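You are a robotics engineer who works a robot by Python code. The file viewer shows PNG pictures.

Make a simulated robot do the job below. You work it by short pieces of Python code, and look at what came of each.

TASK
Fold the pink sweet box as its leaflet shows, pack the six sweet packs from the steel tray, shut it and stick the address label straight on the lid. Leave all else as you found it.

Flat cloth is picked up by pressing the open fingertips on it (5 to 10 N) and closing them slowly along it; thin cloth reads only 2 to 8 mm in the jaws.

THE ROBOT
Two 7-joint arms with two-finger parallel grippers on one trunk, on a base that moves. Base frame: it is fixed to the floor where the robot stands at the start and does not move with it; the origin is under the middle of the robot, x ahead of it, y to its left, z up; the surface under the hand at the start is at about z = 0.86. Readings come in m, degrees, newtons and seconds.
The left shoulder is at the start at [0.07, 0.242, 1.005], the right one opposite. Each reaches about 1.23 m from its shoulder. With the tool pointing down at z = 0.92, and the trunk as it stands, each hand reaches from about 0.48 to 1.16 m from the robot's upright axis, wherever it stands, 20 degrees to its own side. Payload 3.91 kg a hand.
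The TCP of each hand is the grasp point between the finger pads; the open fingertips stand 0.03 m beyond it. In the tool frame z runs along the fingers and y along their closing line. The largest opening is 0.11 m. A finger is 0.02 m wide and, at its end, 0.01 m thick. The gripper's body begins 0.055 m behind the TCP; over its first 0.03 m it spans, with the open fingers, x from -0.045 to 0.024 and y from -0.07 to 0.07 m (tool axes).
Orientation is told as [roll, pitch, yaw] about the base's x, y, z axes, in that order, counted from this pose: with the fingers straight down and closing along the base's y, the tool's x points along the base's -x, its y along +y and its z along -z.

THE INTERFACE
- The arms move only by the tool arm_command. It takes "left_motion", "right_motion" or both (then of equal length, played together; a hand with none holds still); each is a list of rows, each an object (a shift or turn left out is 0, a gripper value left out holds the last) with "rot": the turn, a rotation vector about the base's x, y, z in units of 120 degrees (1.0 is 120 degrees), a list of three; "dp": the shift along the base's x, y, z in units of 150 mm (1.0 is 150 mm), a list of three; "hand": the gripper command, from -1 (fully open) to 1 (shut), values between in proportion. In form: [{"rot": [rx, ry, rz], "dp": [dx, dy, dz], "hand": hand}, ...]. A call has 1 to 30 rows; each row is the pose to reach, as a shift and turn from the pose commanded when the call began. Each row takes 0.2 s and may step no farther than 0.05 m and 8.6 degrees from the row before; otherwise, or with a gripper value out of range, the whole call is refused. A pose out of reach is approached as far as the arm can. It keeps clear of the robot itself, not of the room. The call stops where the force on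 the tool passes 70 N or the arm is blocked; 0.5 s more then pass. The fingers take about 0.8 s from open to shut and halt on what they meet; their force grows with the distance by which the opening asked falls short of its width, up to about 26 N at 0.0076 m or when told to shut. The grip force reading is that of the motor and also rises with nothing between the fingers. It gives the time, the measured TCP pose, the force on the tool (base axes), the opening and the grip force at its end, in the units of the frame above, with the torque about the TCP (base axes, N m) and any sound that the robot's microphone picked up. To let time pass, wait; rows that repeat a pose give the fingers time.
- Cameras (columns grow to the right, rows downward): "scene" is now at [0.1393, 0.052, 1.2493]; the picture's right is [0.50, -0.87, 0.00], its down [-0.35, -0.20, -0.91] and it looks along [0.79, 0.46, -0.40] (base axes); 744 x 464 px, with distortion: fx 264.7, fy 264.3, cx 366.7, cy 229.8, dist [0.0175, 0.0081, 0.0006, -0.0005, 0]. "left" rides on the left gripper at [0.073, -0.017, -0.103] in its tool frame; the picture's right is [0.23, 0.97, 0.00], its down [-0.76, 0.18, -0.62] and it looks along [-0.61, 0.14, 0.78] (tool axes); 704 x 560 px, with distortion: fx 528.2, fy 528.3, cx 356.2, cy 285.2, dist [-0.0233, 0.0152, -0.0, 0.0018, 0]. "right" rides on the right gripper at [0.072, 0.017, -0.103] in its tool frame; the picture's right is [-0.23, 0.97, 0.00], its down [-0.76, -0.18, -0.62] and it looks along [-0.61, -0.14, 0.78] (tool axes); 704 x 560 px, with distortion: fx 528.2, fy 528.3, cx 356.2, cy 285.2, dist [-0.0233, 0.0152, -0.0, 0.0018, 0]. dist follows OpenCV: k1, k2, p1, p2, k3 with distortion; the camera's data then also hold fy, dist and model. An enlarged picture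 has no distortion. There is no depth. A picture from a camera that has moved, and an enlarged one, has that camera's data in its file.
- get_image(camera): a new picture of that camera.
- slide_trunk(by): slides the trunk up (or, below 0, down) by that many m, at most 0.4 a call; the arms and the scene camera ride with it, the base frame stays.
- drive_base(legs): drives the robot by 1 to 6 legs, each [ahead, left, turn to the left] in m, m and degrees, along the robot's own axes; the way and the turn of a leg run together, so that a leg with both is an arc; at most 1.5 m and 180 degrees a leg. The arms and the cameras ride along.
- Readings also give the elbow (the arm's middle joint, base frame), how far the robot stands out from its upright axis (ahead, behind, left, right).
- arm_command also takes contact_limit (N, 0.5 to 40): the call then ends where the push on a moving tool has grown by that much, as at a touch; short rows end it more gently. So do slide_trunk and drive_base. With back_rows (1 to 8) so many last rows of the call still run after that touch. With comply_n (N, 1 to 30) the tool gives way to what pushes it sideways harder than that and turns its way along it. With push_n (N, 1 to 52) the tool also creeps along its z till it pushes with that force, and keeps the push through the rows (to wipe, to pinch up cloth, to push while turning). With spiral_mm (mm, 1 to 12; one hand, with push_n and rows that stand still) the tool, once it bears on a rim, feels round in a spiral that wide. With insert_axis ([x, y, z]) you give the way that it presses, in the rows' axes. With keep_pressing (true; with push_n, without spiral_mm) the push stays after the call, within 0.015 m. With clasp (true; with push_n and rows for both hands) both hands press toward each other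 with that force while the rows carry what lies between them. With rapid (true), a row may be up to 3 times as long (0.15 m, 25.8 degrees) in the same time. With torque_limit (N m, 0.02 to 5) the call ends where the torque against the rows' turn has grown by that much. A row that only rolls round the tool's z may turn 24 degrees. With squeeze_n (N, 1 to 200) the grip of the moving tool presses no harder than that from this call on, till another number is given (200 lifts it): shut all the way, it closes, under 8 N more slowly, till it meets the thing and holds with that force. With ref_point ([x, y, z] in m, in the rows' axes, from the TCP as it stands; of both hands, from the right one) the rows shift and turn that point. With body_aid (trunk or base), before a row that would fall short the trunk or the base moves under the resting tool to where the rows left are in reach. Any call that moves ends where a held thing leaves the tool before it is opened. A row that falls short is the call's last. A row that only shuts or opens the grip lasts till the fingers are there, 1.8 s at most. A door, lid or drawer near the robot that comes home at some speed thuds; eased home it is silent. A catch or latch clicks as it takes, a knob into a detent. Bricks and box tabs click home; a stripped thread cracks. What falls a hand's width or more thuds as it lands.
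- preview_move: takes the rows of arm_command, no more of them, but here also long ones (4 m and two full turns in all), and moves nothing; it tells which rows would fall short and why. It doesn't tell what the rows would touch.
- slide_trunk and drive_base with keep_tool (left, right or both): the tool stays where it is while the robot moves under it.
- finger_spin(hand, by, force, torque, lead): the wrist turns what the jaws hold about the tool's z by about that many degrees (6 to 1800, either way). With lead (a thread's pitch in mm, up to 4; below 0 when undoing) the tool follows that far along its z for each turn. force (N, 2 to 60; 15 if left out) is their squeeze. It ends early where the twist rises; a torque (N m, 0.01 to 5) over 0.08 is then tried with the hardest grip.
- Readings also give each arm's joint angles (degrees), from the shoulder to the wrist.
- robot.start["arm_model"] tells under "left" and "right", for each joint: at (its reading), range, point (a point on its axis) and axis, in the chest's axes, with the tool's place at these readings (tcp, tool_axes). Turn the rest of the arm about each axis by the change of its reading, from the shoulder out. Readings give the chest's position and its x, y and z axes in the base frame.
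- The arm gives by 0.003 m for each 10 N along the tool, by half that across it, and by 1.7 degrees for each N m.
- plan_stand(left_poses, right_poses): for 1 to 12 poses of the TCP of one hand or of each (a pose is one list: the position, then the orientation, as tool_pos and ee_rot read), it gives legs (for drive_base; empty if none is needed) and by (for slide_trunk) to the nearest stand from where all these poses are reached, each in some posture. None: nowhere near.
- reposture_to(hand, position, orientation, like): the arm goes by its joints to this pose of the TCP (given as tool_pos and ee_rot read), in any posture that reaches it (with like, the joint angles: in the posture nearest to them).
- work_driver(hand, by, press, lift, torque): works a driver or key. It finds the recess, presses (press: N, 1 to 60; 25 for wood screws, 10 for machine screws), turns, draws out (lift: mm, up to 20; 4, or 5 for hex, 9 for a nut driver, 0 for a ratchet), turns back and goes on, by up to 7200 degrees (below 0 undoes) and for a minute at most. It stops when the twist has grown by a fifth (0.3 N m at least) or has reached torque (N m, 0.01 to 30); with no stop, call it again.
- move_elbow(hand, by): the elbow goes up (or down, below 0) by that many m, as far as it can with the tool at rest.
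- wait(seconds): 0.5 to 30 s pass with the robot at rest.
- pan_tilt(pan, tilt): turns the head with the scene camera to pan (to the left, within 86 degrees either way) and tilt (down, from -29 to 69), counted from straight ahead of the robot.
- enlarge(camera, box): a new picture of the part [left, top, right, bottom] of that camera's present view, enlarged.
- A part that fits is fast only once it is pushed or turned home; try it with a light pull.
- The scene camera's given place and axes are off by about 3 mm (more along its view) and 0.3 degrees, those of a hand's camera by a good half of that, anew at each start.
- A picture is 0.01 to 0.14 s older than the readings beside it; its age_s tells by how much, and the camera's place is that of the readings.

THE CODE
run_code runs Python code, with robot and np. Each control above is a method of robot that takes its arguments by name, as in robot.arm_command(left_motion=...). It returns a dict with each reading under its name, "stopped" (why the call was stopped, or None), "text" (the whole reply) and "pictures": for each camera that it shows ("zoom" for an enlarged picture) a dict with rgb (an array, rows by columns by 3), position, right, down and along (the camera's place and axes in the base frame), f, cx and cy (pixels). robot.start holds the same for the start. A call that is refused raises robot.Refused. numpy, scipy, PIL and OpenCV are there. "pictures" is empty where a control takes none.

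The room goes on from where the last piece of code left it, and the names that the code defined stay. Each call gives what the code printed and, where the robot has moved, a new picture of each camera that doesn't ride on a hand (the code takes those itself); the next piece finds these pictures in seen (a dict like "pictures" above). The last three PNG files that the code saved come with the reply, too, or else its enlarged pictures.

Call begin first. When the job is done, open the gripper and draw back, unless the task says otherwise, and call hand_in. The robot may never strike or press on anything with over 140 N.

Request:
begin()

```text
The code runs in /workdir/runs/start0.
clock: 0.0
left_tool_pos: [0.5113, 0.6184, 1.0823]
left_ee_rot: [-0.1, 0.0, 0.0]
left_contact_force: [0.3, 0.4, -0.2]
left_ft_torque: [0.03, 0.01, -0.02]
left_width: 0.11
left_grip_force: 0.0
left_joint angles: [23.4, 110.5, -6.2, 113.7, 114.5, -98.2, 20.2]
left_elbow: [0.0283, 0.7487, 1.1916]
right_tool_pos: [0.63, 0.1217, 1.1004]
right_ee_rot: [-0.2, 0.0, -0.1]
right_contact_force: [0.9, 0.2, 0.1]
right_ft_torque: [0.0, 0.01, 0.02]
right_width: 0.1102
right_grip_force: 0.0
right_joint angles: [95.8, 13.2, -64.0, 101.2, -78.6, 115.2, -88.2]
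right_elbow: [0.6012, -0.3353, 1.0751]
trunk travel left (down, up): [-0.45, 0.49]
robot x, y, heading: [0.0024, 0.0013, 0.3]
stands out: [0.706, 0.27, 0.847, 0.41]
chest position: [0.0073, 0.0056, 1.0046]
chest axes: [[1.0, 0.0, -0.0073], [0.0, 1.0, -0.0045], [0.0073, 0.0045, 1.0]]
head pan, tilt: [30.0, 23.3]
at 0 s; pictures: scene
```

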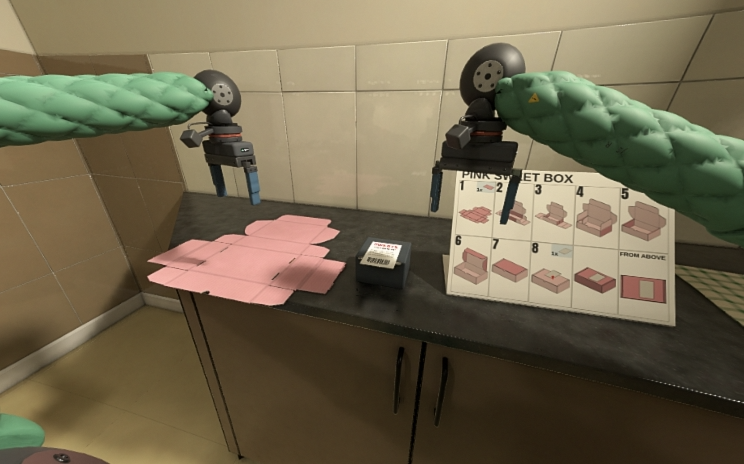

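```python
from PIL import Image
import cv2
def save(p,name):
    Image.fromarray(p['rgb']).save(name)
print(robot.start.keys())
r=robot.enlarge(camera='scene',box=[440,160,690,330]); save(r['pictures']['zoom'],'a.png')
r=robot.get_image(camera='left'); save(r['pictures']['left'],'b.png')
r=robot.get_image(camera='right'); save(r['pictures']['right'],'c.png')
print(r['text'])
print({k:v for k,v in r['pictures']['right'].items() if k!='rgb'})
print(robot.start['arm_model'])
```

```text
dict_keys(['stopped', 'text', 'clock', 'left_tool_pos', 'left_ee_rot', 'left_contact_force', 'left_ft_torque', 'left_width', 'left_grip_force', 'left_joint angles', 'left_elbow', 'right_tool_pos', 'right_ee_rot', 'right_contact_force', 'right_ft_torque', 'right_width', 'right_grip_force', 'right_joint angles', 'right_elbow', 'trunk travel left (down, up)', 'robot x, y, heading', 'stands out', 'chest position', 'chest axes', 'head pan, tilt', 'pictures', 'arm_model'])
taken
{'position': array([0.5564, 0.139 , 1.2028]), 'right': array([ 0.2281,  0.9736, -0.001 ]), 'down': array([ 0.7615, -0.1777,  0.6234]), 'along': array([ 0.6067, -0.143 , -0.7819]), 'f': 528.2, 'cx': 356.2, 'cy': 285.2, 'fy': 528.3, 'dist': array([-0.0233,  0.0152, -0.    ,  0.0018,  0.    ]), 'model': 'radial', 'age_s': 0.037}
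{'left': {'at': [23.43, 110.49, -6.22, 113.67, 114.52, -98.23, 20.16], 'range': [[-66.0, 170.0], [-23.0, 147.0], [-147.0, 147.0], [2.0, 144.0], [-164.0, 164.0], [-115.0, 115.0], [-172.0, 172.0]], 'point': [[0.0626, 0.1513, 0.0019], [0.0626, 0.2379, 0.0023], [0.0397, 0.3897, 0.0549], [0.0214, 0.7451, 0.1892], [0.1788, 0.7228, 0.2293], [0.4936, 0.6067, 0.2812], [0.4943, 0.6072, 0.2262]], 'axis': [[0.0, -1.0, -0.0045], [0.9146, -0.0018, 0.4043], [0.1415, -0.9353, -0.3244], [0.2774, 0.352, -0.894], [-0.9272, 0.3419, -0.153], [-0.3442, -0.9388, -0.0123], [-0.0136, -0.0081, 0.9999]], 'slides': [False, False, False, False, False, False, False], 'tcp': [0.4961, 0.6083, 0.0912], 'tool_axes': [[-0.9999, -0.0004, -0.0136], [-0.0005, 1.0, 0.0081], [0.0136, 0.0081, -0.9999]]}, 'right': {'at': [95.79, 13.17, -64.03, 101.18, -78.61, 115.2, -88.19], 'range': [[-66.0, 170.0], [-23.0, 147.0], [-147.0, 147.0], [2.0, 144.0], [-164.0, 164.0], [-115.0, 115.0], [-172.0, 172.0]], 'point': [[0.0626, -0.1604, 0.0005], [0.0627, -0.2471, 0.0001], [0.2197, -0.2841, 0.017], [0.5919, -0.3381, 0.0736], [0.6228, -0.1962, 0.1498], [0.6111, 0.1097, 0.2966], [0.6119, 0.1101, 0.2416]], 'axis': [[0.0, -1.0, -0.0045], [0.1082, 0.0045, -0.9941], [0.968, -0.2283, 0.1043], [-0.1964, -0.4303, 0.881], [-0.0344, 0.901, 0.4324], [-0.9994, -0.0314, -0.014], [0.0138, 0.0079, -0.9999]], 'slides': [False, False, False, False, False, False, False], 'tcp': [0.6138, 0.1112, 0.1066], 'tool_axes': [[-0.9999, 0.0001, -0.0138], [0.0, 1.0, 0.0079], [0.0138, 0.0079, -0.9999]]}}
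at 0 s; pictures: a.png, b.png, c.png
```

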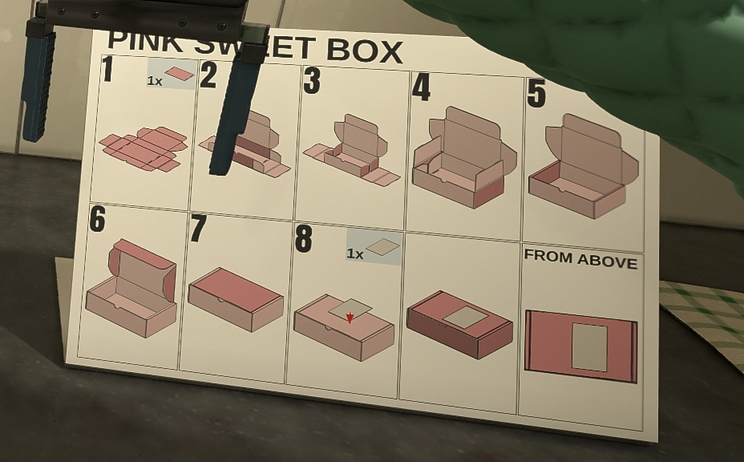

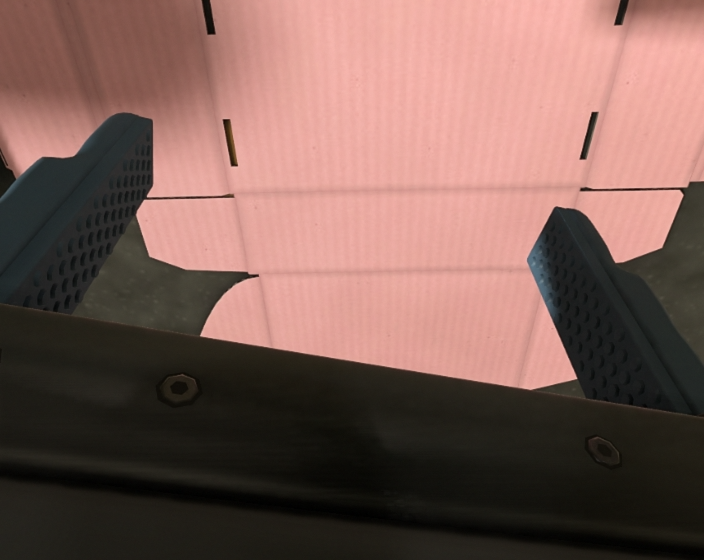

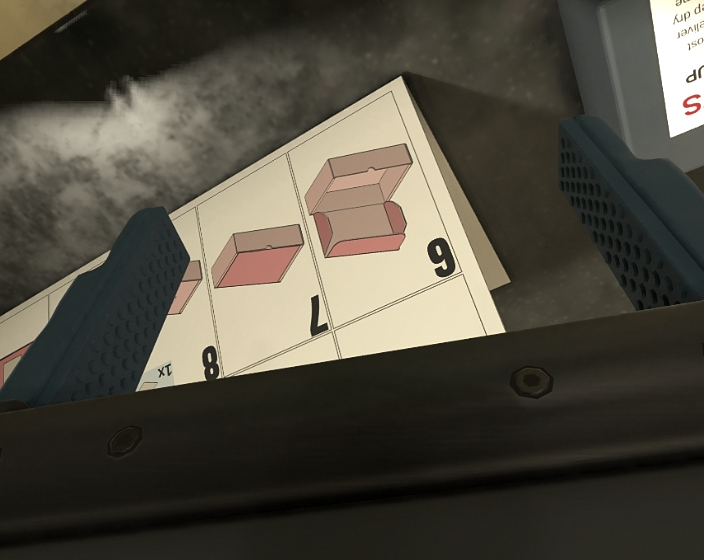

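```python
r=robot.enlarge(camera='scene',box=[130,180,380,330]); save(r['pictures']['zoom'],'a.png')
r=robot.pan_tilt(pan=-30,tilt=25); print(r['text']); 
r=robot.get_image(camera='scene'); save(r['pictures']['scene'],'b.png')
r=robot.pan_tilt(pan=75,tilt=25);
r=robot.get_image(camera='scene'); save(r['pictures']['scene'],'c.png')
r=robot.pan_tilt(pan=-80,tilt=25);
```

```text
clock: 1.7
left_tool_pos: [0.511, 0.6184, 1.0825]
left_ee_rot: [-0.1, 0.0, 0.0]
left_contact_force: [0.2, 0.1, 0.0]
left_ft_torque: [0.0, -0.01, -0.02]
left_width: 0.11
left_grip_force: 0.1
left_joint angles: [23.5, 110.5, -6.2, 113.6, 114.6, -98.3, 20.2]
left_elbow: [0.0283, 0.7487, 1.1916]
right_tool_pos: [0.6303, 0.1217, 1.1005]
right_ee_rot: [-0.2, 0.1, -0.1]
right_contact_force: [-1.2, -0.6, 0.0]
right_ft_torque: [0.0, 0.01, -0.04]
right_width: 0.1102
right_grip_force: 0.1
right_joint angles: [95.8, 13.1, -64.1, 101.1, -78.6, 115.3, -88.2]
right_elbow: [0.6012, -0.3353, 1.0751]
trunk travel left (down, up): [-0.45, 0.49]
robot x, y, heading: [0.0024, 0.0013, 0.3]
stands out: [0.706, 0.27, 0.847, 0.409]
chest position: [0.0073, 0.0055, 1.0046]
chest axes: [[1.0, 0.0, -0.0073], [0.0, 1.0, -0.0045], [0.0073, 0.0045, 1.0]]
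head pan, tilt: [-30.0, 25.0]
at 7 s; pictures: scene, a.png, b.png, c.png
```

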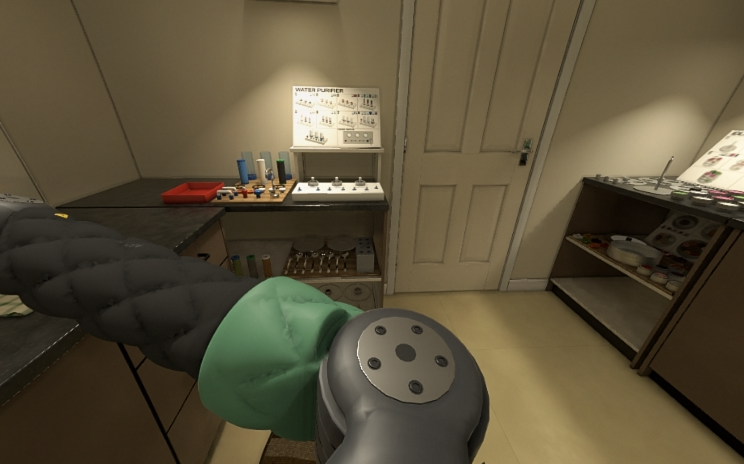

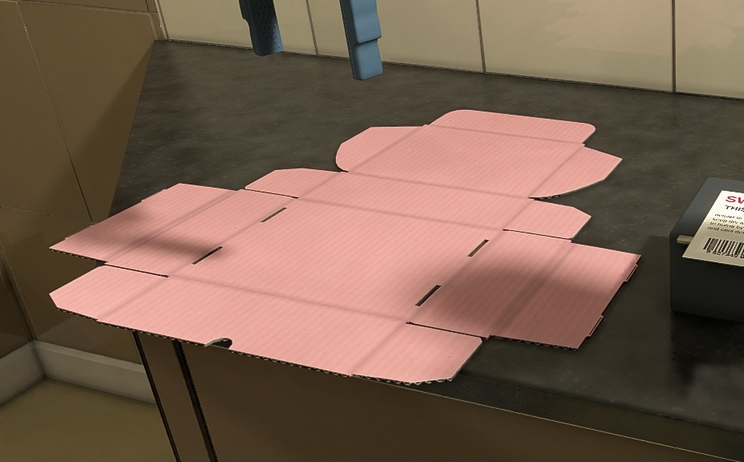

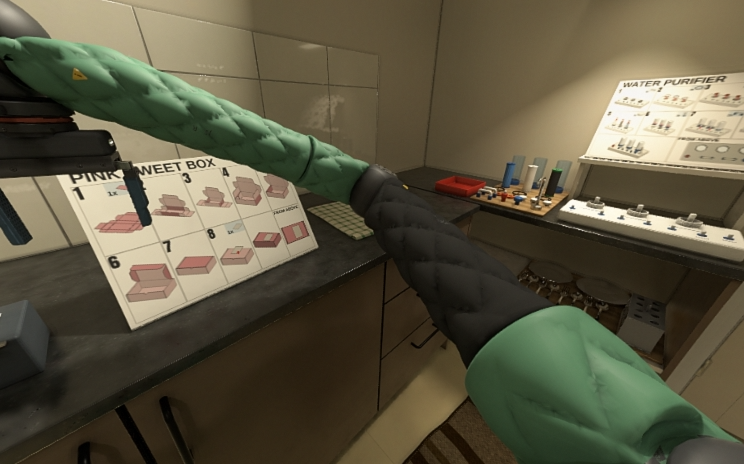

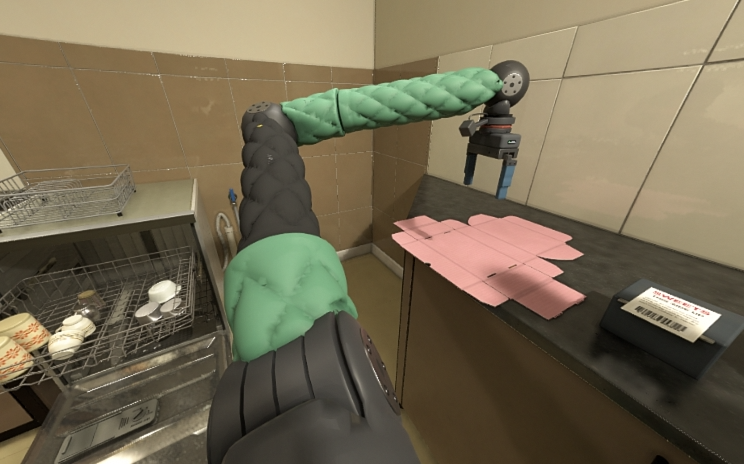

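```python
r=robot.pan_tilt(pan=-86,tilt=20);
r=robot.enlarge(camera='scene',box=[120,80,420,330]); save(r['pictures']['zoom'],'a.png')
r=robot.enlarge(camera='scene',box=[500,110,744,360]); save(r['pictures']['zoom'],'b.png')
r=robot.pan_tilt(pan=86,tilt=20);
```

```text
at 11 s; pictures: scene, a.png, b.png
```

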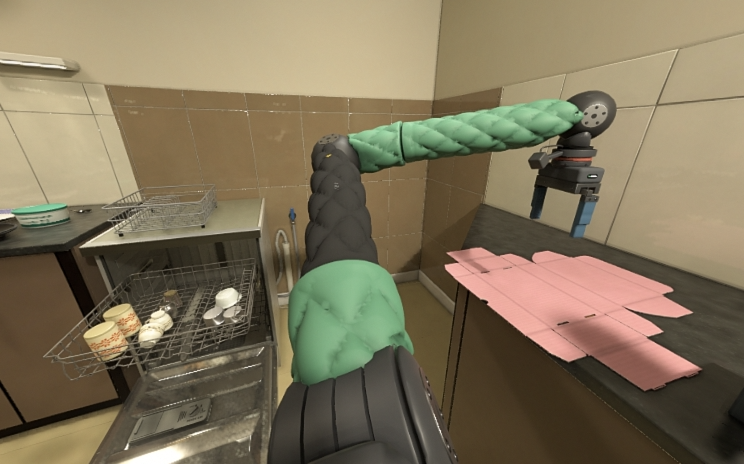

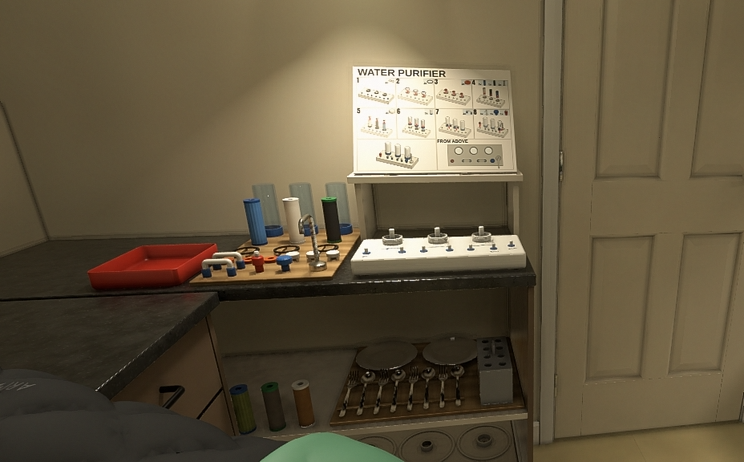

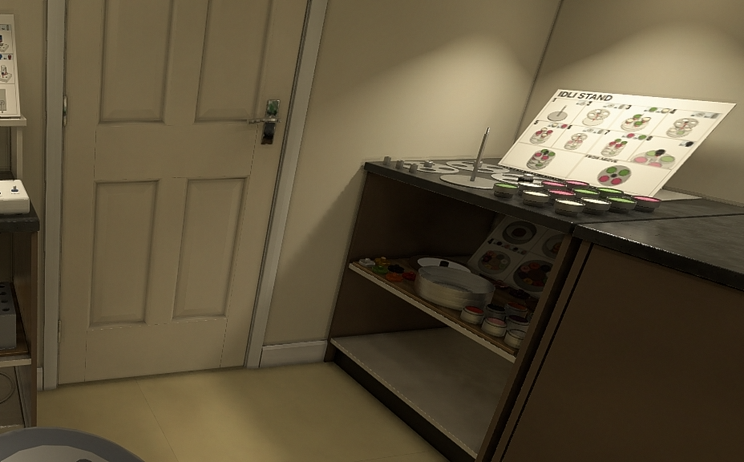

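```python
from scipy.spatial.transform import Rotation as Rot
np.set_printoptions(precision=4,suppress=True,linewidth=150)
def ray(p,u,v):
    fy=p.get('fy',p['f'])
    K=np.array([[p['f'],0,p['cx']],[0,fy,p['cy']],[0,0,1]])
    d=p.get('dist',None)
    if d is not None:
        xy=cv2.undistortPoints(np.array([[[u,v]]],float),K,np.array(d,float))[0,0]
    else: xy=[(u-p['cx'])/p['f'],(v-p['cy'])/fy]
    r=np.array(p['along'])+xy[0]*np.array(p['right'])+xy[1]*np.array(p['down'])
    return np.array(p['position']),r/np.linalg.norm(r)
def onz(p,u,v,z):
    o,r=ray(p,u,v); return o+r*(z-o[2])/r[2]
def onplane(p,u,v,pt,n):
    o,r=ray(p,u,v); n=np.array(n,float); return o+r*np.dot(np.array(pt)-o,n)/np.dot(r,n)
def proj(p,X):
    X=np.atleast_2d(np.array(X,float))-np.array(p['position'])
    c=np.stack([X@np.array(p['right']),X@np.array(p['down']),X@np.array(p['along'])],1)
    K=np.array([[p['f'],0,p['cx']],[0,p.get('fy',p['f']),p['cy']],[0,0,1]])
    d=np.array(p.get('dist',np.zeros(5)),float) if p.get('dist',None) is not None else np.zeros(5)
    uv,_=cv2.projectPoints(c,np.zeros(3),np.zeros(3),K,d)
    return uv[:,0,:]
def tri(obs):
    A=np.zeros((3,3));b=np.zeros(3)
    for p,u,v in obs:
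        o,r=ray(p,u,v);M=np.eye(3)-np.outer(r,r);A+=M;b+=M@o
    X=np.linalg.solve(A,b)
    return X,[np.linalg.norm(np.cross(X-ray(p,u,v)[0],ray(p,u,v)[1])) for p,u,v in obs]
p=robot.start['pictures']['scene']
for n,uv in dict(edge1=(178,288),edge2=(440,345),edge3=(740,415),back=(185,192),back2=(440,222),leafL=(446,295),leafR=(675,326),dispFL=(357,283),dispFR=(405,288),bl1=(148,277),bl2=(287,305),bl3=(331,291),lid=(332,219)).items():
    print(n,onz(p,*uv,0.86))
p=seen['scene']
for n,uv in dict(dw_door=(270,343),dw_rack=(45,358),dwtop=(82,246),dwtop2=(260,226)).items():
    print(n,onz(p,*uv,0.86),onz(p,*uv,0.55),onz(p,*uv,0.15))
```

```text
edge1 [0.3746 0.7131 0.86  ]
edge2 [0.5182 0.116  0.86  ]
edge3 [ 0.6157 -0.2641  0.86  ]
back [0.8521 1.5777 0.86  ]
back2 [1.1122 0.2839 0.86  ]
leafL [0.6694 0.1445 0.86  ]
leafR [ 0.8023 -0.2624  0.86  ]
dispFL [0.6055 0.3494 0.86  ]
dispFR [0.6464 0.2375 0.86  ]
bl1 [0.3632 0.8286 0.86  ]
bl2 [0.4582 0.4396 0.86  ]
bl3 [0.5469 0.3859 0.86  ]
lid [0.9267 0.668  0.86  ]
dw_door [-0.0985  0.5307  0.86  ] [-0.2275  0.8699  0.55  ] [-0.3941  1.3077  0.15  ]
dw_rack [-0.4984  0.5374  0.86  ] [-0.9415  0.882   0.55  ] [-1.5133  1.3266  0.15  ]
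dwtop [-0.9089  1.0861  0.86  ] [-1.6744  1.8615  0.55  ] [-2.6621  2.8621  0.15  ]
dwtop2 [-0.3326  1.2525  0.86  ] [-0.6456  2.1586  0.55  ] [-1.0493  3.3278  0.15  ]
at 11 s; pictures: none, as the robot has not moved
```

```python
r=robot.slide_trunk(by=0.2); print(r['stopped'],r['left_tool_pos'],r['right_tool_pos'])
r=robot.pan_tilt(pan=-3,tilt=35)
r=robot.get_image(camera='scene'); p=r['pictures']['scene']; save(p,'a.png')
```

```text
None [0.513, 0.6184, 1.2812] [0.6308, 0.1214, 1.2993]
at 16 s; pictures: scene, a.png
```

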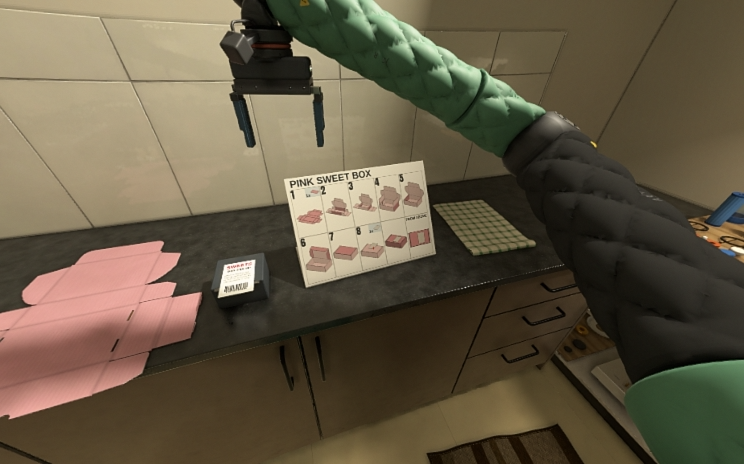

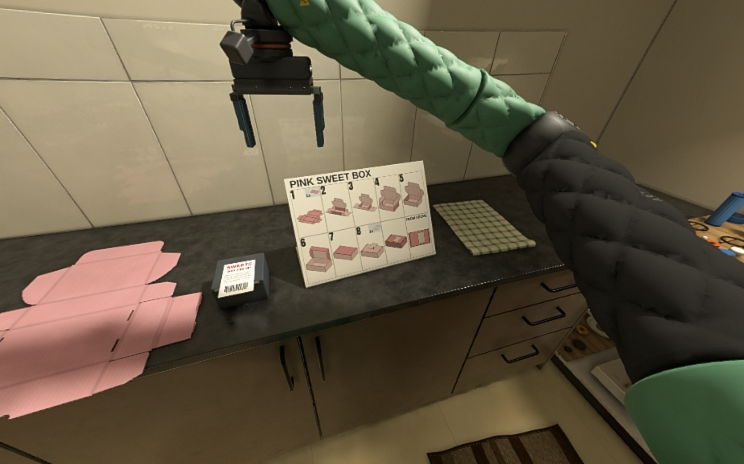

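```python
r=robot.enlarge(camera='scene',box=[285,175,385,237]); save(r['pictures']['zoom'],'a.png')
r=robot.enlarge(camera='scene',box=[345,165,435,221]); save(r['pictures']['zoom'],'b.png')
r=robot.enlarge(camera='scene',box=[295,205,440,290]); save(r['pictures']['zoom'],'c.png')
```

```text
at 16 s; pictures: a.png, b.png, c.png
```

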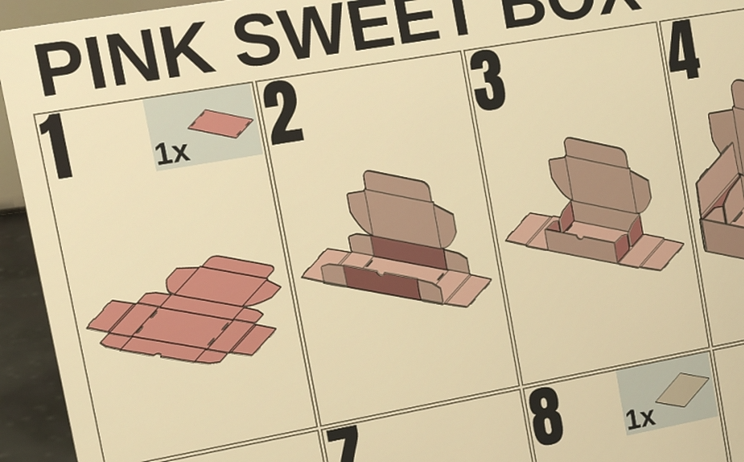

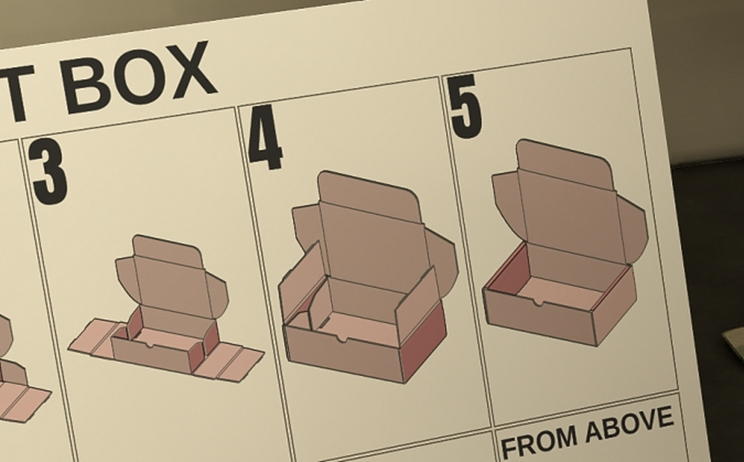

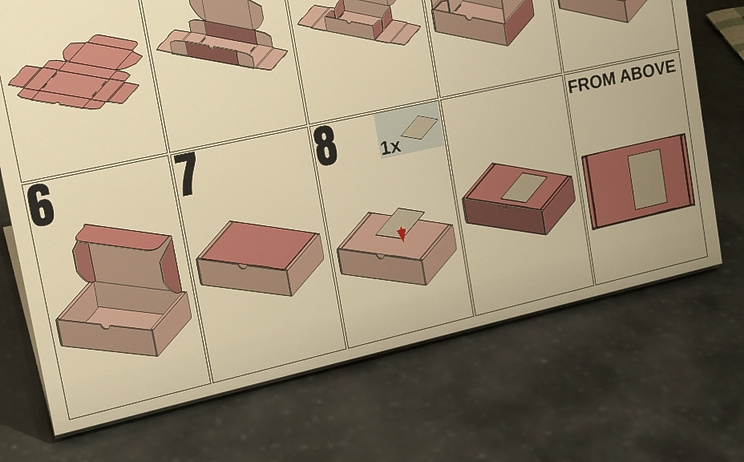

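```python
r=robot.drive_base(legs=[[0,0,-60]]); print(r['text'])
r=robot.pan_tilt(pan=-86,tilt=25)
r=robot.get_image(camera='scene'); p=r['pictures']['scene']; 
```

```text
clock: 19.0
left_tool_pos: [0.7939, -0.1207, 1.2831]
left_ee_rot: [0.0, 0.1, -59.0]
left_contact_force: [0.9, -0.1, -0.1]
left_ft_torque: [-0.05, -0.03, 0.01]
left_width: 0.11
left_grip_force: 0.0
left_joint angles: [23.7, 110.6, -6.4, 113.7, 114.7, -98.3, 20.1]
left_elbow: [0.6588, 0.3611, 1.389]
right_tool_pos: [0.427, -0.4772, 1.2999]
right_ee_rot: [-0.1, 0.1, -59.1]
right_contact_force: [0.2, 0.6, 0.2]
right_ft_torque: [0.02, -0.01, 0.01]
right_width: 0.1102
right_grip_force: 0.0
right_joint angles: [95.9, 13.1, -63.9, 101.2, -78.4, 115.3, -88.0]
right_elbow: [0.0233, -0.6861, 1.2786]
trunk travel left (down, up): [-0.649, 0.291]
robot x, y, heading: [0.003, -0.0034, -58.9]
stands out: [0.707, 0.27, 0.848, 0.408]
chest position: [0.01, -0.0041, 1.2043]
chest axes: [[0.5142, -0.8576, -0.0073], [0.8576, 0.5142, -0.0047], [0.0078, -0.0038, 1.0]]
head pan, tilt: [-2.9, 35.0]
at 21 s; pictures: scene
```

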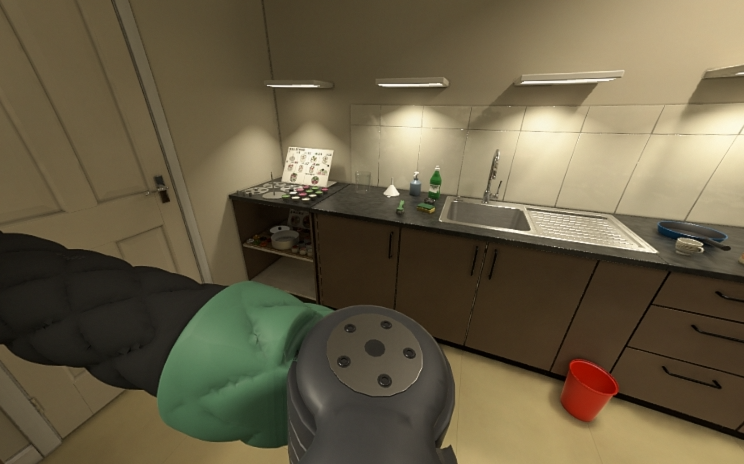

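```python
r=robot.enlarge(camera='scene',box=[220,140,460,290]); save(r['pictures']['zoom'],'a.png')
r=robot.pan_tilt(pan=0,tilt=35)
r=robot.get_image(camera='scene'); p=r['pictures']['scene']; save(p,'b.png')
r=robot.pan_tilt(pan=50,tilt=30)
```

```text
at 25 s; pictures: scene, a.png, b.png
```

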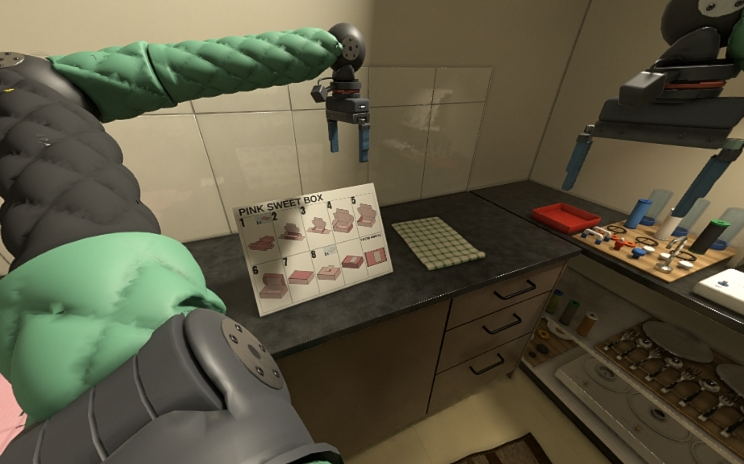

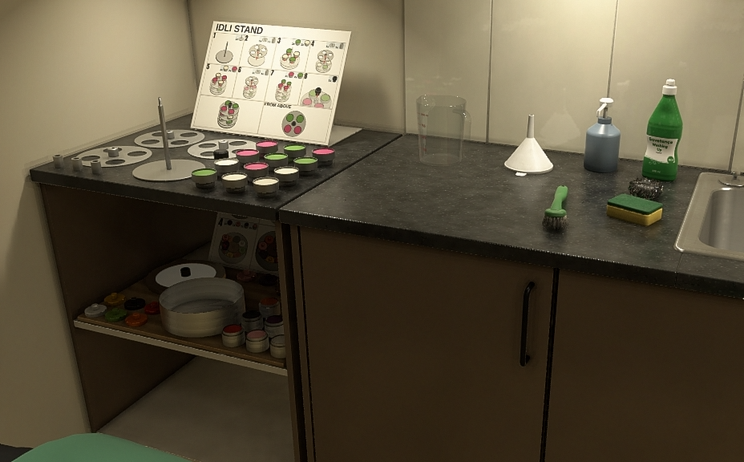

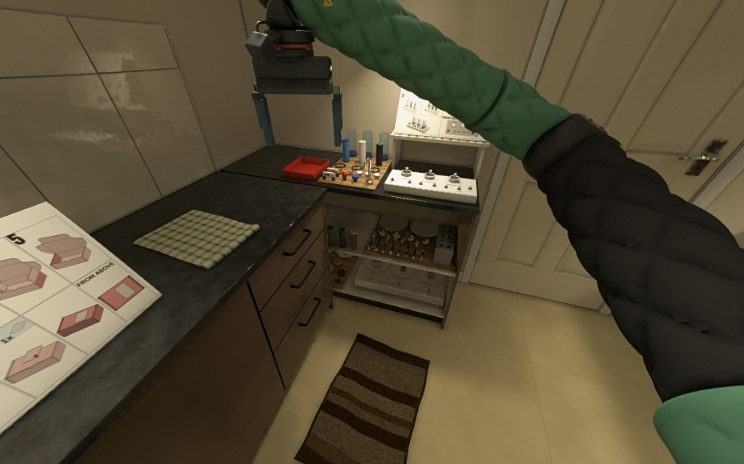

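```python
r=robot.drive_base(legs=[[0,0,-70]]); print(r['stopped'],r['robot x, y, heading'])
r=robot.pan_tilt(pan=-80,tilt=22)
```

```text
None [-0.0, -0.0031, -129.6]
at 31 s; pictures: scene
```

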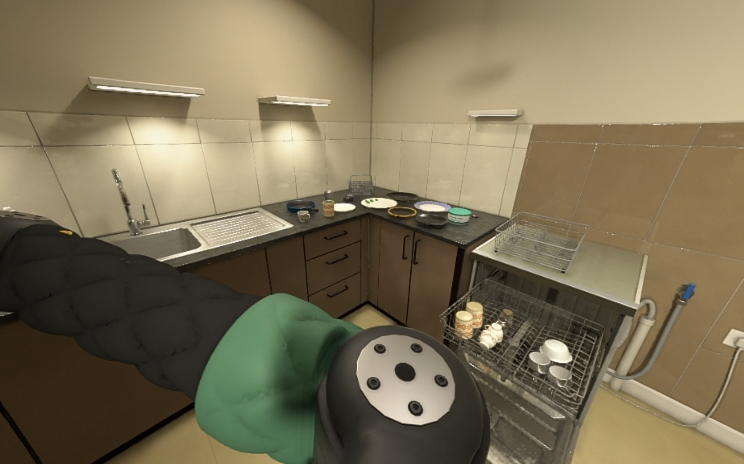

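```python
r=robot.enlarge(camera='scene',box=[275,150,495,260]); save(r['pictures']['zoom'],'a.png')
r=robot.pan_tilt(pan=50,tilt=25)
r=robot.get_image(camera='scene'); p=r['pictures']['scene']; save(p,'b.png')
r=robot.pan_tilt(pan=-10,tilt=25)
```

```text
at 35 s; pictures: scene, a.png, b.png
```

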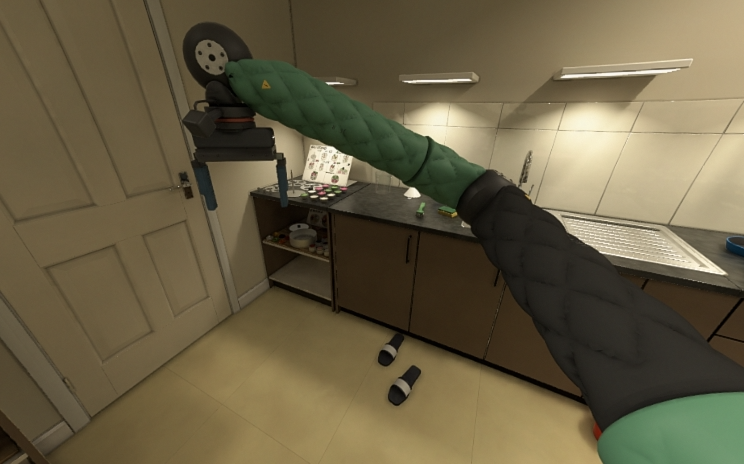

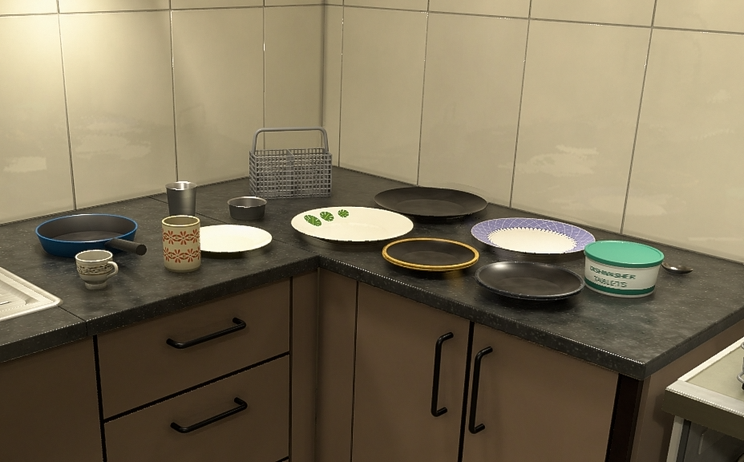

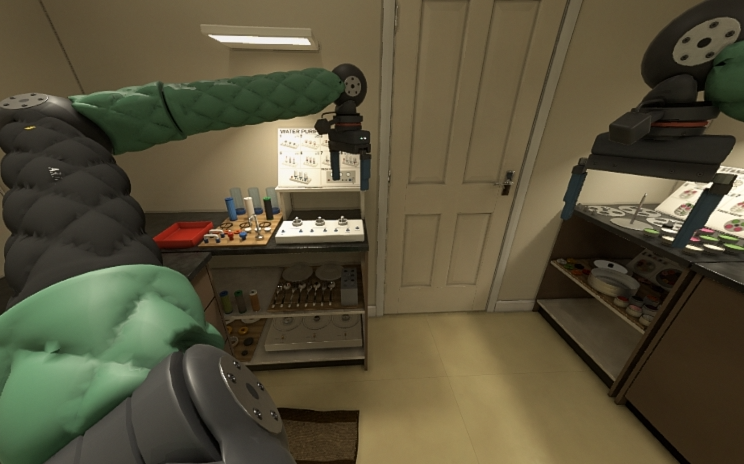

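```python
r=robot.drive_base(legs=[[0,0,143]]); print(r['stopped'],r['robot x, y, heading'])
r=robot.slide_trunk(by=0.2); print(r['text'])
r=robot.pan_tilt(pan=0,tilt=42)
r=robot.get_image(camera='right'); p=r['pictures']['right']; save(p,'b.png')
r=robot.get_image(camera='left'); p=r['pictures']['left']; save(p,'c.png')
```

```text
None [0.0003, 0.0012, 11.3]
clock: 44.1
left_tool_pos: [0.3796, 0.7075, 1.4797]
left_ee_rot: [-0.2, 0.2, 11.5]
left_contact_force: [-0.9, 0.1, 0.4]
left_ft_torque: [0.01, -0.02, -0.02]
left_width: 0.11
left_grip_force: 0.0
left_joint angles: [23.7, 110.6, -6.3, 113.8, 114.8, -98.4, 20.3]
left_elbow: [-0.121, 0.7386, 1.5872]
right_tool_pos: [0.5936, 0.2432, 1.499]
right_ee_rot: [-0.1, 0.2, 11.4]
right_contact_force: [-0.3, 0.5, 0.0]
right_ft_torque: [0.02, -0.01, -0.01]
right_width: 0.1102
right_grip_force: 0.0
right_joint angles: [95.9, 13.3, -63.9, 101.4, -78.3, 115.4, -88.0]
right_elbow: [0.6534, -0.2103, 1.4728]
trunk travel left (down, up): [-0.849, 0.091]
robot x, y, heading: [0.0004, 0.0011, 11.2]
stands out: [0.709, 0.27, 0.849, 0.409]
chest position: [0.0109, 0.0086, 1.4016]
chest axes: [[0.9801, 0.1984, -0.0075], [-0.1985, 0.9801, -0.0046], [0.0065, 0.006, 1.0]]
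head pan, tilt: [-10.1, 25.0]
at 45 s; pictures: scene, b.png, c.png
```

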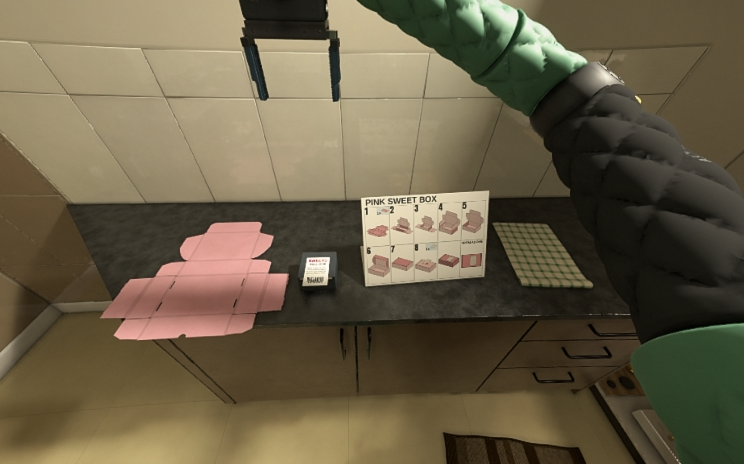

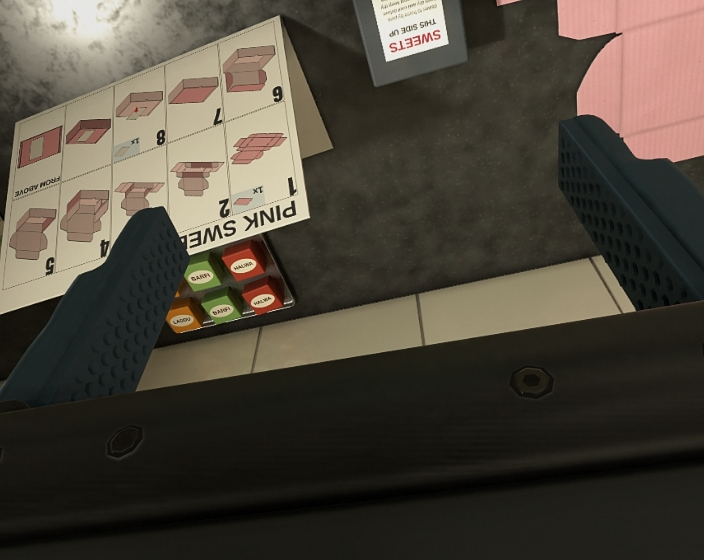

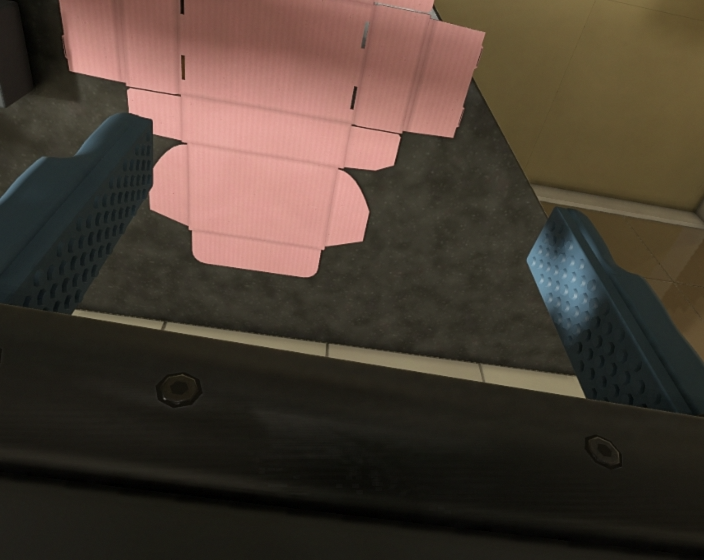

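```python
ps=seen['scene']
pr=robot.get_image(camera='right')['pictures']['right']
for n,uv in dict(backL=(68,204),backR=(560,198),frontL=(160,340),front2=(300,324),front3=(620,316),leftedge=(112,296),leafL=(366,286),leafR=(485,280),leafback=(360,245),dispFL=(300,293),dispFR=(336,293)).items():
    print(n,onz(ps,*uv,0.86))
print(tri([(ps,361,197),(pr,310,217)]))
print(tri([(ps,366,286),(pr,280,16)]))
for uv in [(243,263),(262,298),(222,311),(200,274),(182,319)]:
    print(onz(pr,*uv,0.9))
print(onz(pr,333,148,0.86),onz(pr,296,305,0.87))
r=robot.enlarge(camera='scene',box=[90,205,350,355]); pz=r['pictures']['zoom']; save(pz,'a.png')
r=robot.enlarge(camera='right',box=[140,200,320,350]); save(r['pictures']['zoom'],'b.png')
```

```text
backL [0.8502 1.5628 0.86  ]
backR [ 1.3735 -0.6758  0.86  ]
frontL [0.3749 0.6848 0.86  ]
front2 [0.4973 0.312  0.86  ]
front3 [ 0.7287 -0.6468  0.86  ]
leftedge [0.4735 0.9454 0.86  ]
leafL [0.6736 0.1434 0.86  ]
leafR [ 0.7841 -0.2606  0.86  ]
leafback [0.8618 0.2066 0.86  ]
dispFL [0.6015 0.3545 0.86  ]
dispFR [0.6256 0.2364 0.86  ]
(array([0.7986, 0.1877, 1.1388]), [np.float64(0.0021345049185666964), np.float64(0.002134504918566669)])
(array([0.6624, 0.1425, 0.8748]), [np.float64(0.0013757823791054101), np.float64(0.0013757823791053494)])
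[1.0252 0.0419 0.9   ]
[1.101  0.0626 0.9   ]
[ 1.129  -0.0129  0.9   ]
[ 1.0458 -0.0344  0.9   ]
[ 1.1461 -0.0891  0.9   ]
[0.8467 0.1995 0.86  ] [1.1443 0.1148 0.87  ]
at 45 s; pictures: a.png, b.png
```

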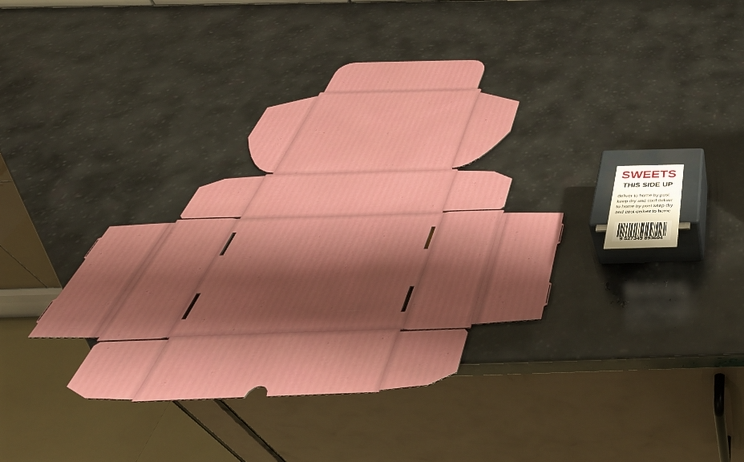

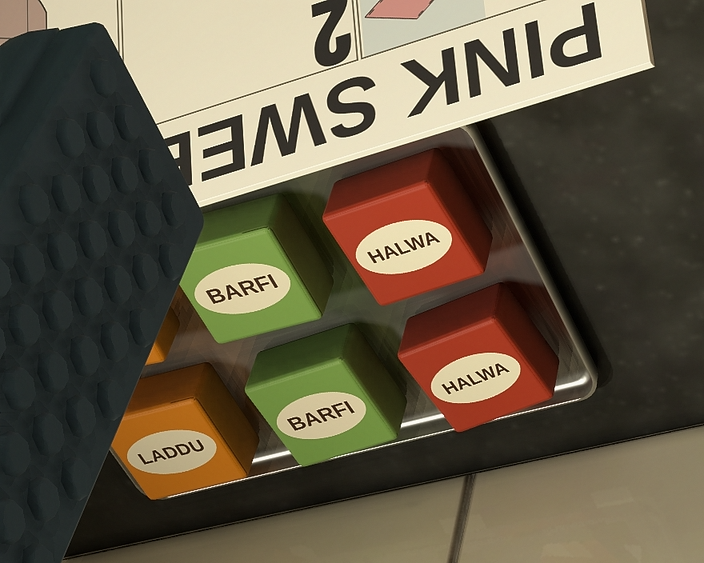

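```python
R0=np.diag([-1.,1,-1])
def e2R(e): return Rot.from_euler('xyz',e,degrees=True).as_matrix()@R0
def R2e(R): return Rot.from_matrix(R@R0.T).as_euler('xyz',degrees=True)
def Rz(a): return Rot.from_euler('z',a,degrees=True).as_matrix()
def Rax(ax,a): ax=np.array(ax,float); return Rot.from_rotvec(ax/np.linalg.norm(ax)*np.radians(a)).as_matrix()
def ortho(p,org,yaw,z,xr,yr,res=0.001,grid=0.05):
    # top view: up = +X of frame, left = +Y
    xs=np.arange(xr[1],xr[0],-res); ys=np.arange(yr[1],yr[0],-res)
    Y,X=np.meshgrid(ys,xs)
    P=np.stack([X.ravel(),Y.ravel(),np.zeros(X.size)],1)@Rz(yaw).T+np.array([org[0],org[1],z])
    Q=P-np.array(p['position'])
    c=np.stack([Q@np.array(p['right']),Q@np.array(p['down']),Q@np.array(p['along'])],1)
    x=c[:,0]/c[:,2]; y=c[:,1]/c[:,2]
    d=p.get('dist',None)
    if d is not None:
        r2=x*x+y*y; k=1+d[0]*r2+d[1]*r2*r2+d[4]*r2**3
        x,y=x*k+2*d[2]*x*y+d[3]*(r2+2*x*x), y*k+d[2]*(r2+2*y*y)+2*d[3]*x*y
    u=(x*p['f']+p['cx']); v=(y*p.get('fy',p['f'])+p['cy']); u[c[:,2]<=0]=-10
    im=cv2.remap(p['rgb'],u.reshape(X.shape).astype(np.float32),v.reshape(X.shape).astype(np.float32),cv2.INTER_CUBIC)
    im=np.ascontiguousarray(im)
    if grid:
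        for g in np.arange(np.ceil(xr[0]/grid)*grid,xr[1],grid):
            r=int(round((xr[1]-g)/res)); cv2.line(im,(0,r),(10,r),(0,255,255),1); cv2.putText(im,'%d'%round(g*1000),(12,r+4),0,0.35,(0,255,255),1)
            for h in np.arange(np.ceil(yr[0]/grid)*grid,yr[1],grid):
                cc=int(round((yr[1]-h)/res)); cv2.drawMarker(im,(cc,r),(0,255,255),cv2.MARKER_CROSS,5,1)
        for g in np.arange(np.ceil(yr[0]/grid)*grid,yr[1],grid):
            cc=int(round((yr[1]-g)/res)); cv2.line(im,(cc,0),(cc,10),(0,255,255),1); cv2.putText(im,'%d'%round(g*1000),(cc-12,22),0,0.35,(0,255,255),1)
    return im
def simg(im,name): Image.fromarray(im).save(name)
simg(ortho(pz,(0.52,0.6),13.3,0.862,(-0.25,0.5),(-0.45,0.4)),'a.png')
r=robot.pan_tilt(pan=86,tilt=55)
p=robot.get_image(camera='scene')['pictures']['scene']
```

```text
at 47 s; pictures: scene, a.png
```

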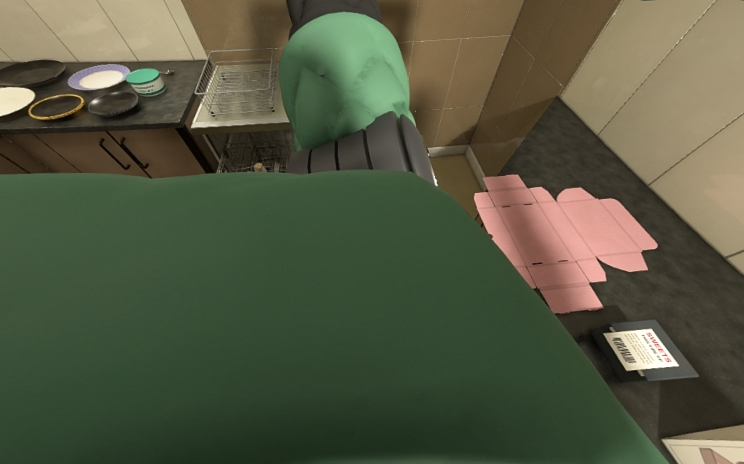

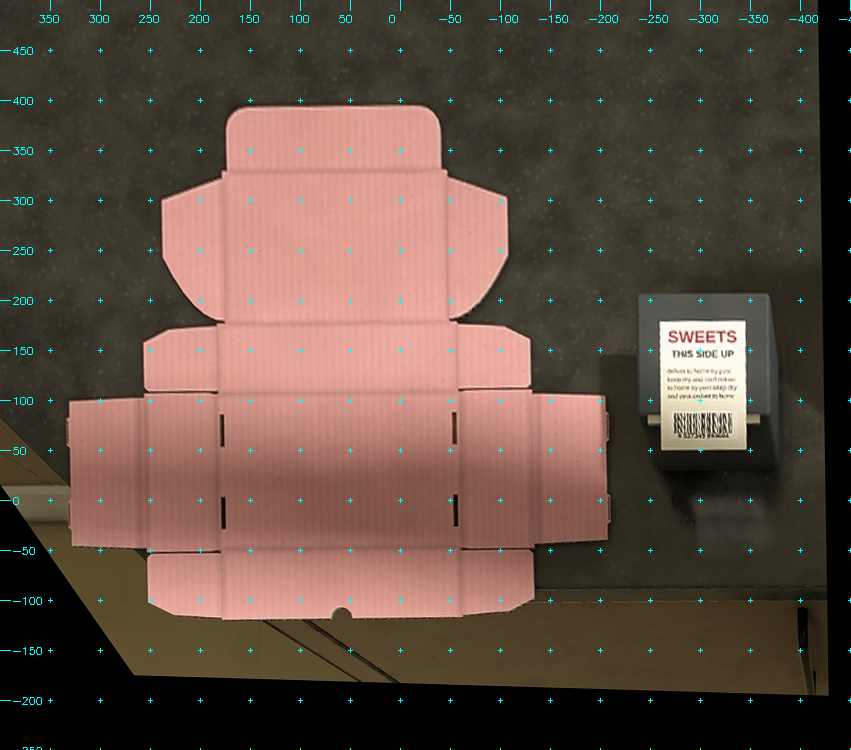

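```python
r=robot.drive_base(legs=[[0,0,60]]); print(r['stopped'],r['robot x, y, heading'])
r=robot.pan_tilt(pan=25,tilt=62)
p=robot.get_image(camera='scene')['pictures']['scene']
simg(ortho(p,(0,0),13.3,0.15,(-1.0,1.0),(-0.2,1.8),res=0.0025,grid=0.2),'a.png')
```

```text
None [0.0003, -0.0023, 71.2]
at 52 s; pictures: scene, a.png
```

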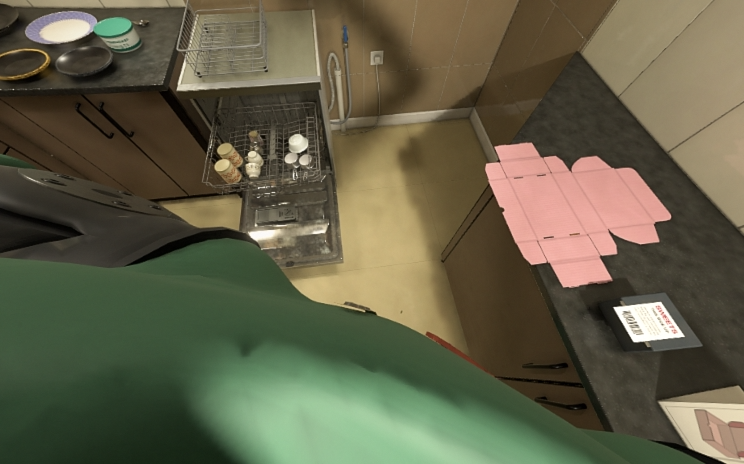

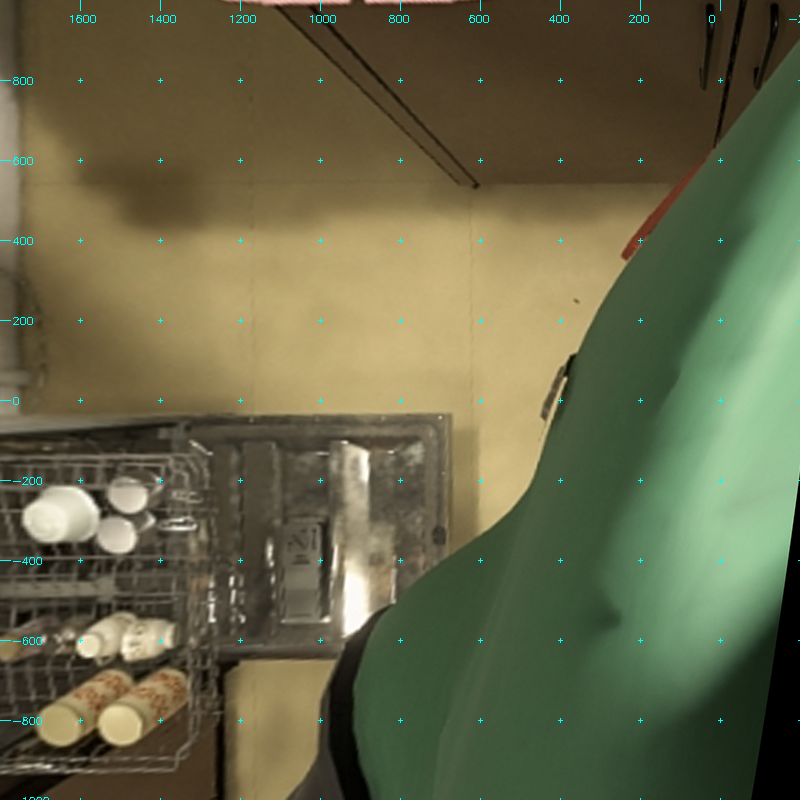

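```python
TH=13.3
RC=Rz(TH)
def W(c): return RC@np.array(c,float)      # counter frame -> world
def C(w): return RC.T@np.array(w,float)
last={}
def upd(r):
    for k,v in r.items():
        if k not in('pictures','text'): last[k]=v
    return r
def state(): return upd(robot.wait(seconds=0.5))
def base_to(cx,cy,hd):
    x,y,h=last['robot x, y, heading']
    t=W([cx,cy,0]); 
    dh=(hd+TH-h+180)%360-180
    legs=[]
    if abs(dh)>1: legs.append([0,0,float(dh)]); h=h+dh
    d=Rz(h).T@(t-np.array([x,y,0]))
    if np.linalg.norm(d)>0.005: legs.append([float(d[0]),float(d[1]),0])
    r=upd(robot.drive_base(legs=legs)); x,y,h=r['robot x, y, heading']
    print('base',r['stopped'],C([x,y,0])[:2],h-TH); return r
state()
base_to(-0.03,0.28,0)
r=upd(robot.slide_trunk(by=-0.17)); 
r=upd(robot.pan_tilt(pan=20,tilt=45)); print(r['text'])
```

```text
base None [-0.0353  0.2799] 0.7999999999999989
clock: 62.4
left_tool_pos: [0.2492, 0.9895, 1.3112]
left_ee_rot: [-0.1, 0.2, 14.2]
left_contact_force: [-0.5, -0.8, -0.8]
left_ft_torque: [-0.03, 0.02, 0.0]
left_width: 0.11
left_grip_force: 0.0
left_joint angles: [23.7, 110.6, -6.2, 113.6, 114.8, -98.5, 20.1]
left_elbow: [-0.249, 1.0017, 1.4197]
right_tool_pos: [0.4854, 0.537, 1.3294]
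right_ee_rot: [0.0, 0.2, 14.0]
right_contact_force: [-0.1, 0.3, -0.2]
right_ft_torque: [0.01, 0.0, -0.03]
right_width: 0.1102
right_grip_force: 0.1
right_joint angles: [96.1, 13.2, -63.9, 101.1, -78.2, 115.4, -88.1]
right_elbow: [0.5667, 0.0851, 1.3024]
trunk travel left (down, up): [-0.677, 0.263]
robot x, y, heading: [-0.0987, 0.2642, 14.1]
stands out: [0.707, 0.27, 0.848, 0.409]
chest position: [-0.0893, 0.2724, 1.2306]
chest axes: [[0.9702, 0.2422, -0.0074], [-0.2423, 0.9702, -0.0046], [0.0061, 0.0063, 1.0]]
head pan, tilt: [20.1, 45.1]
at 62 s; pictures: scene
```

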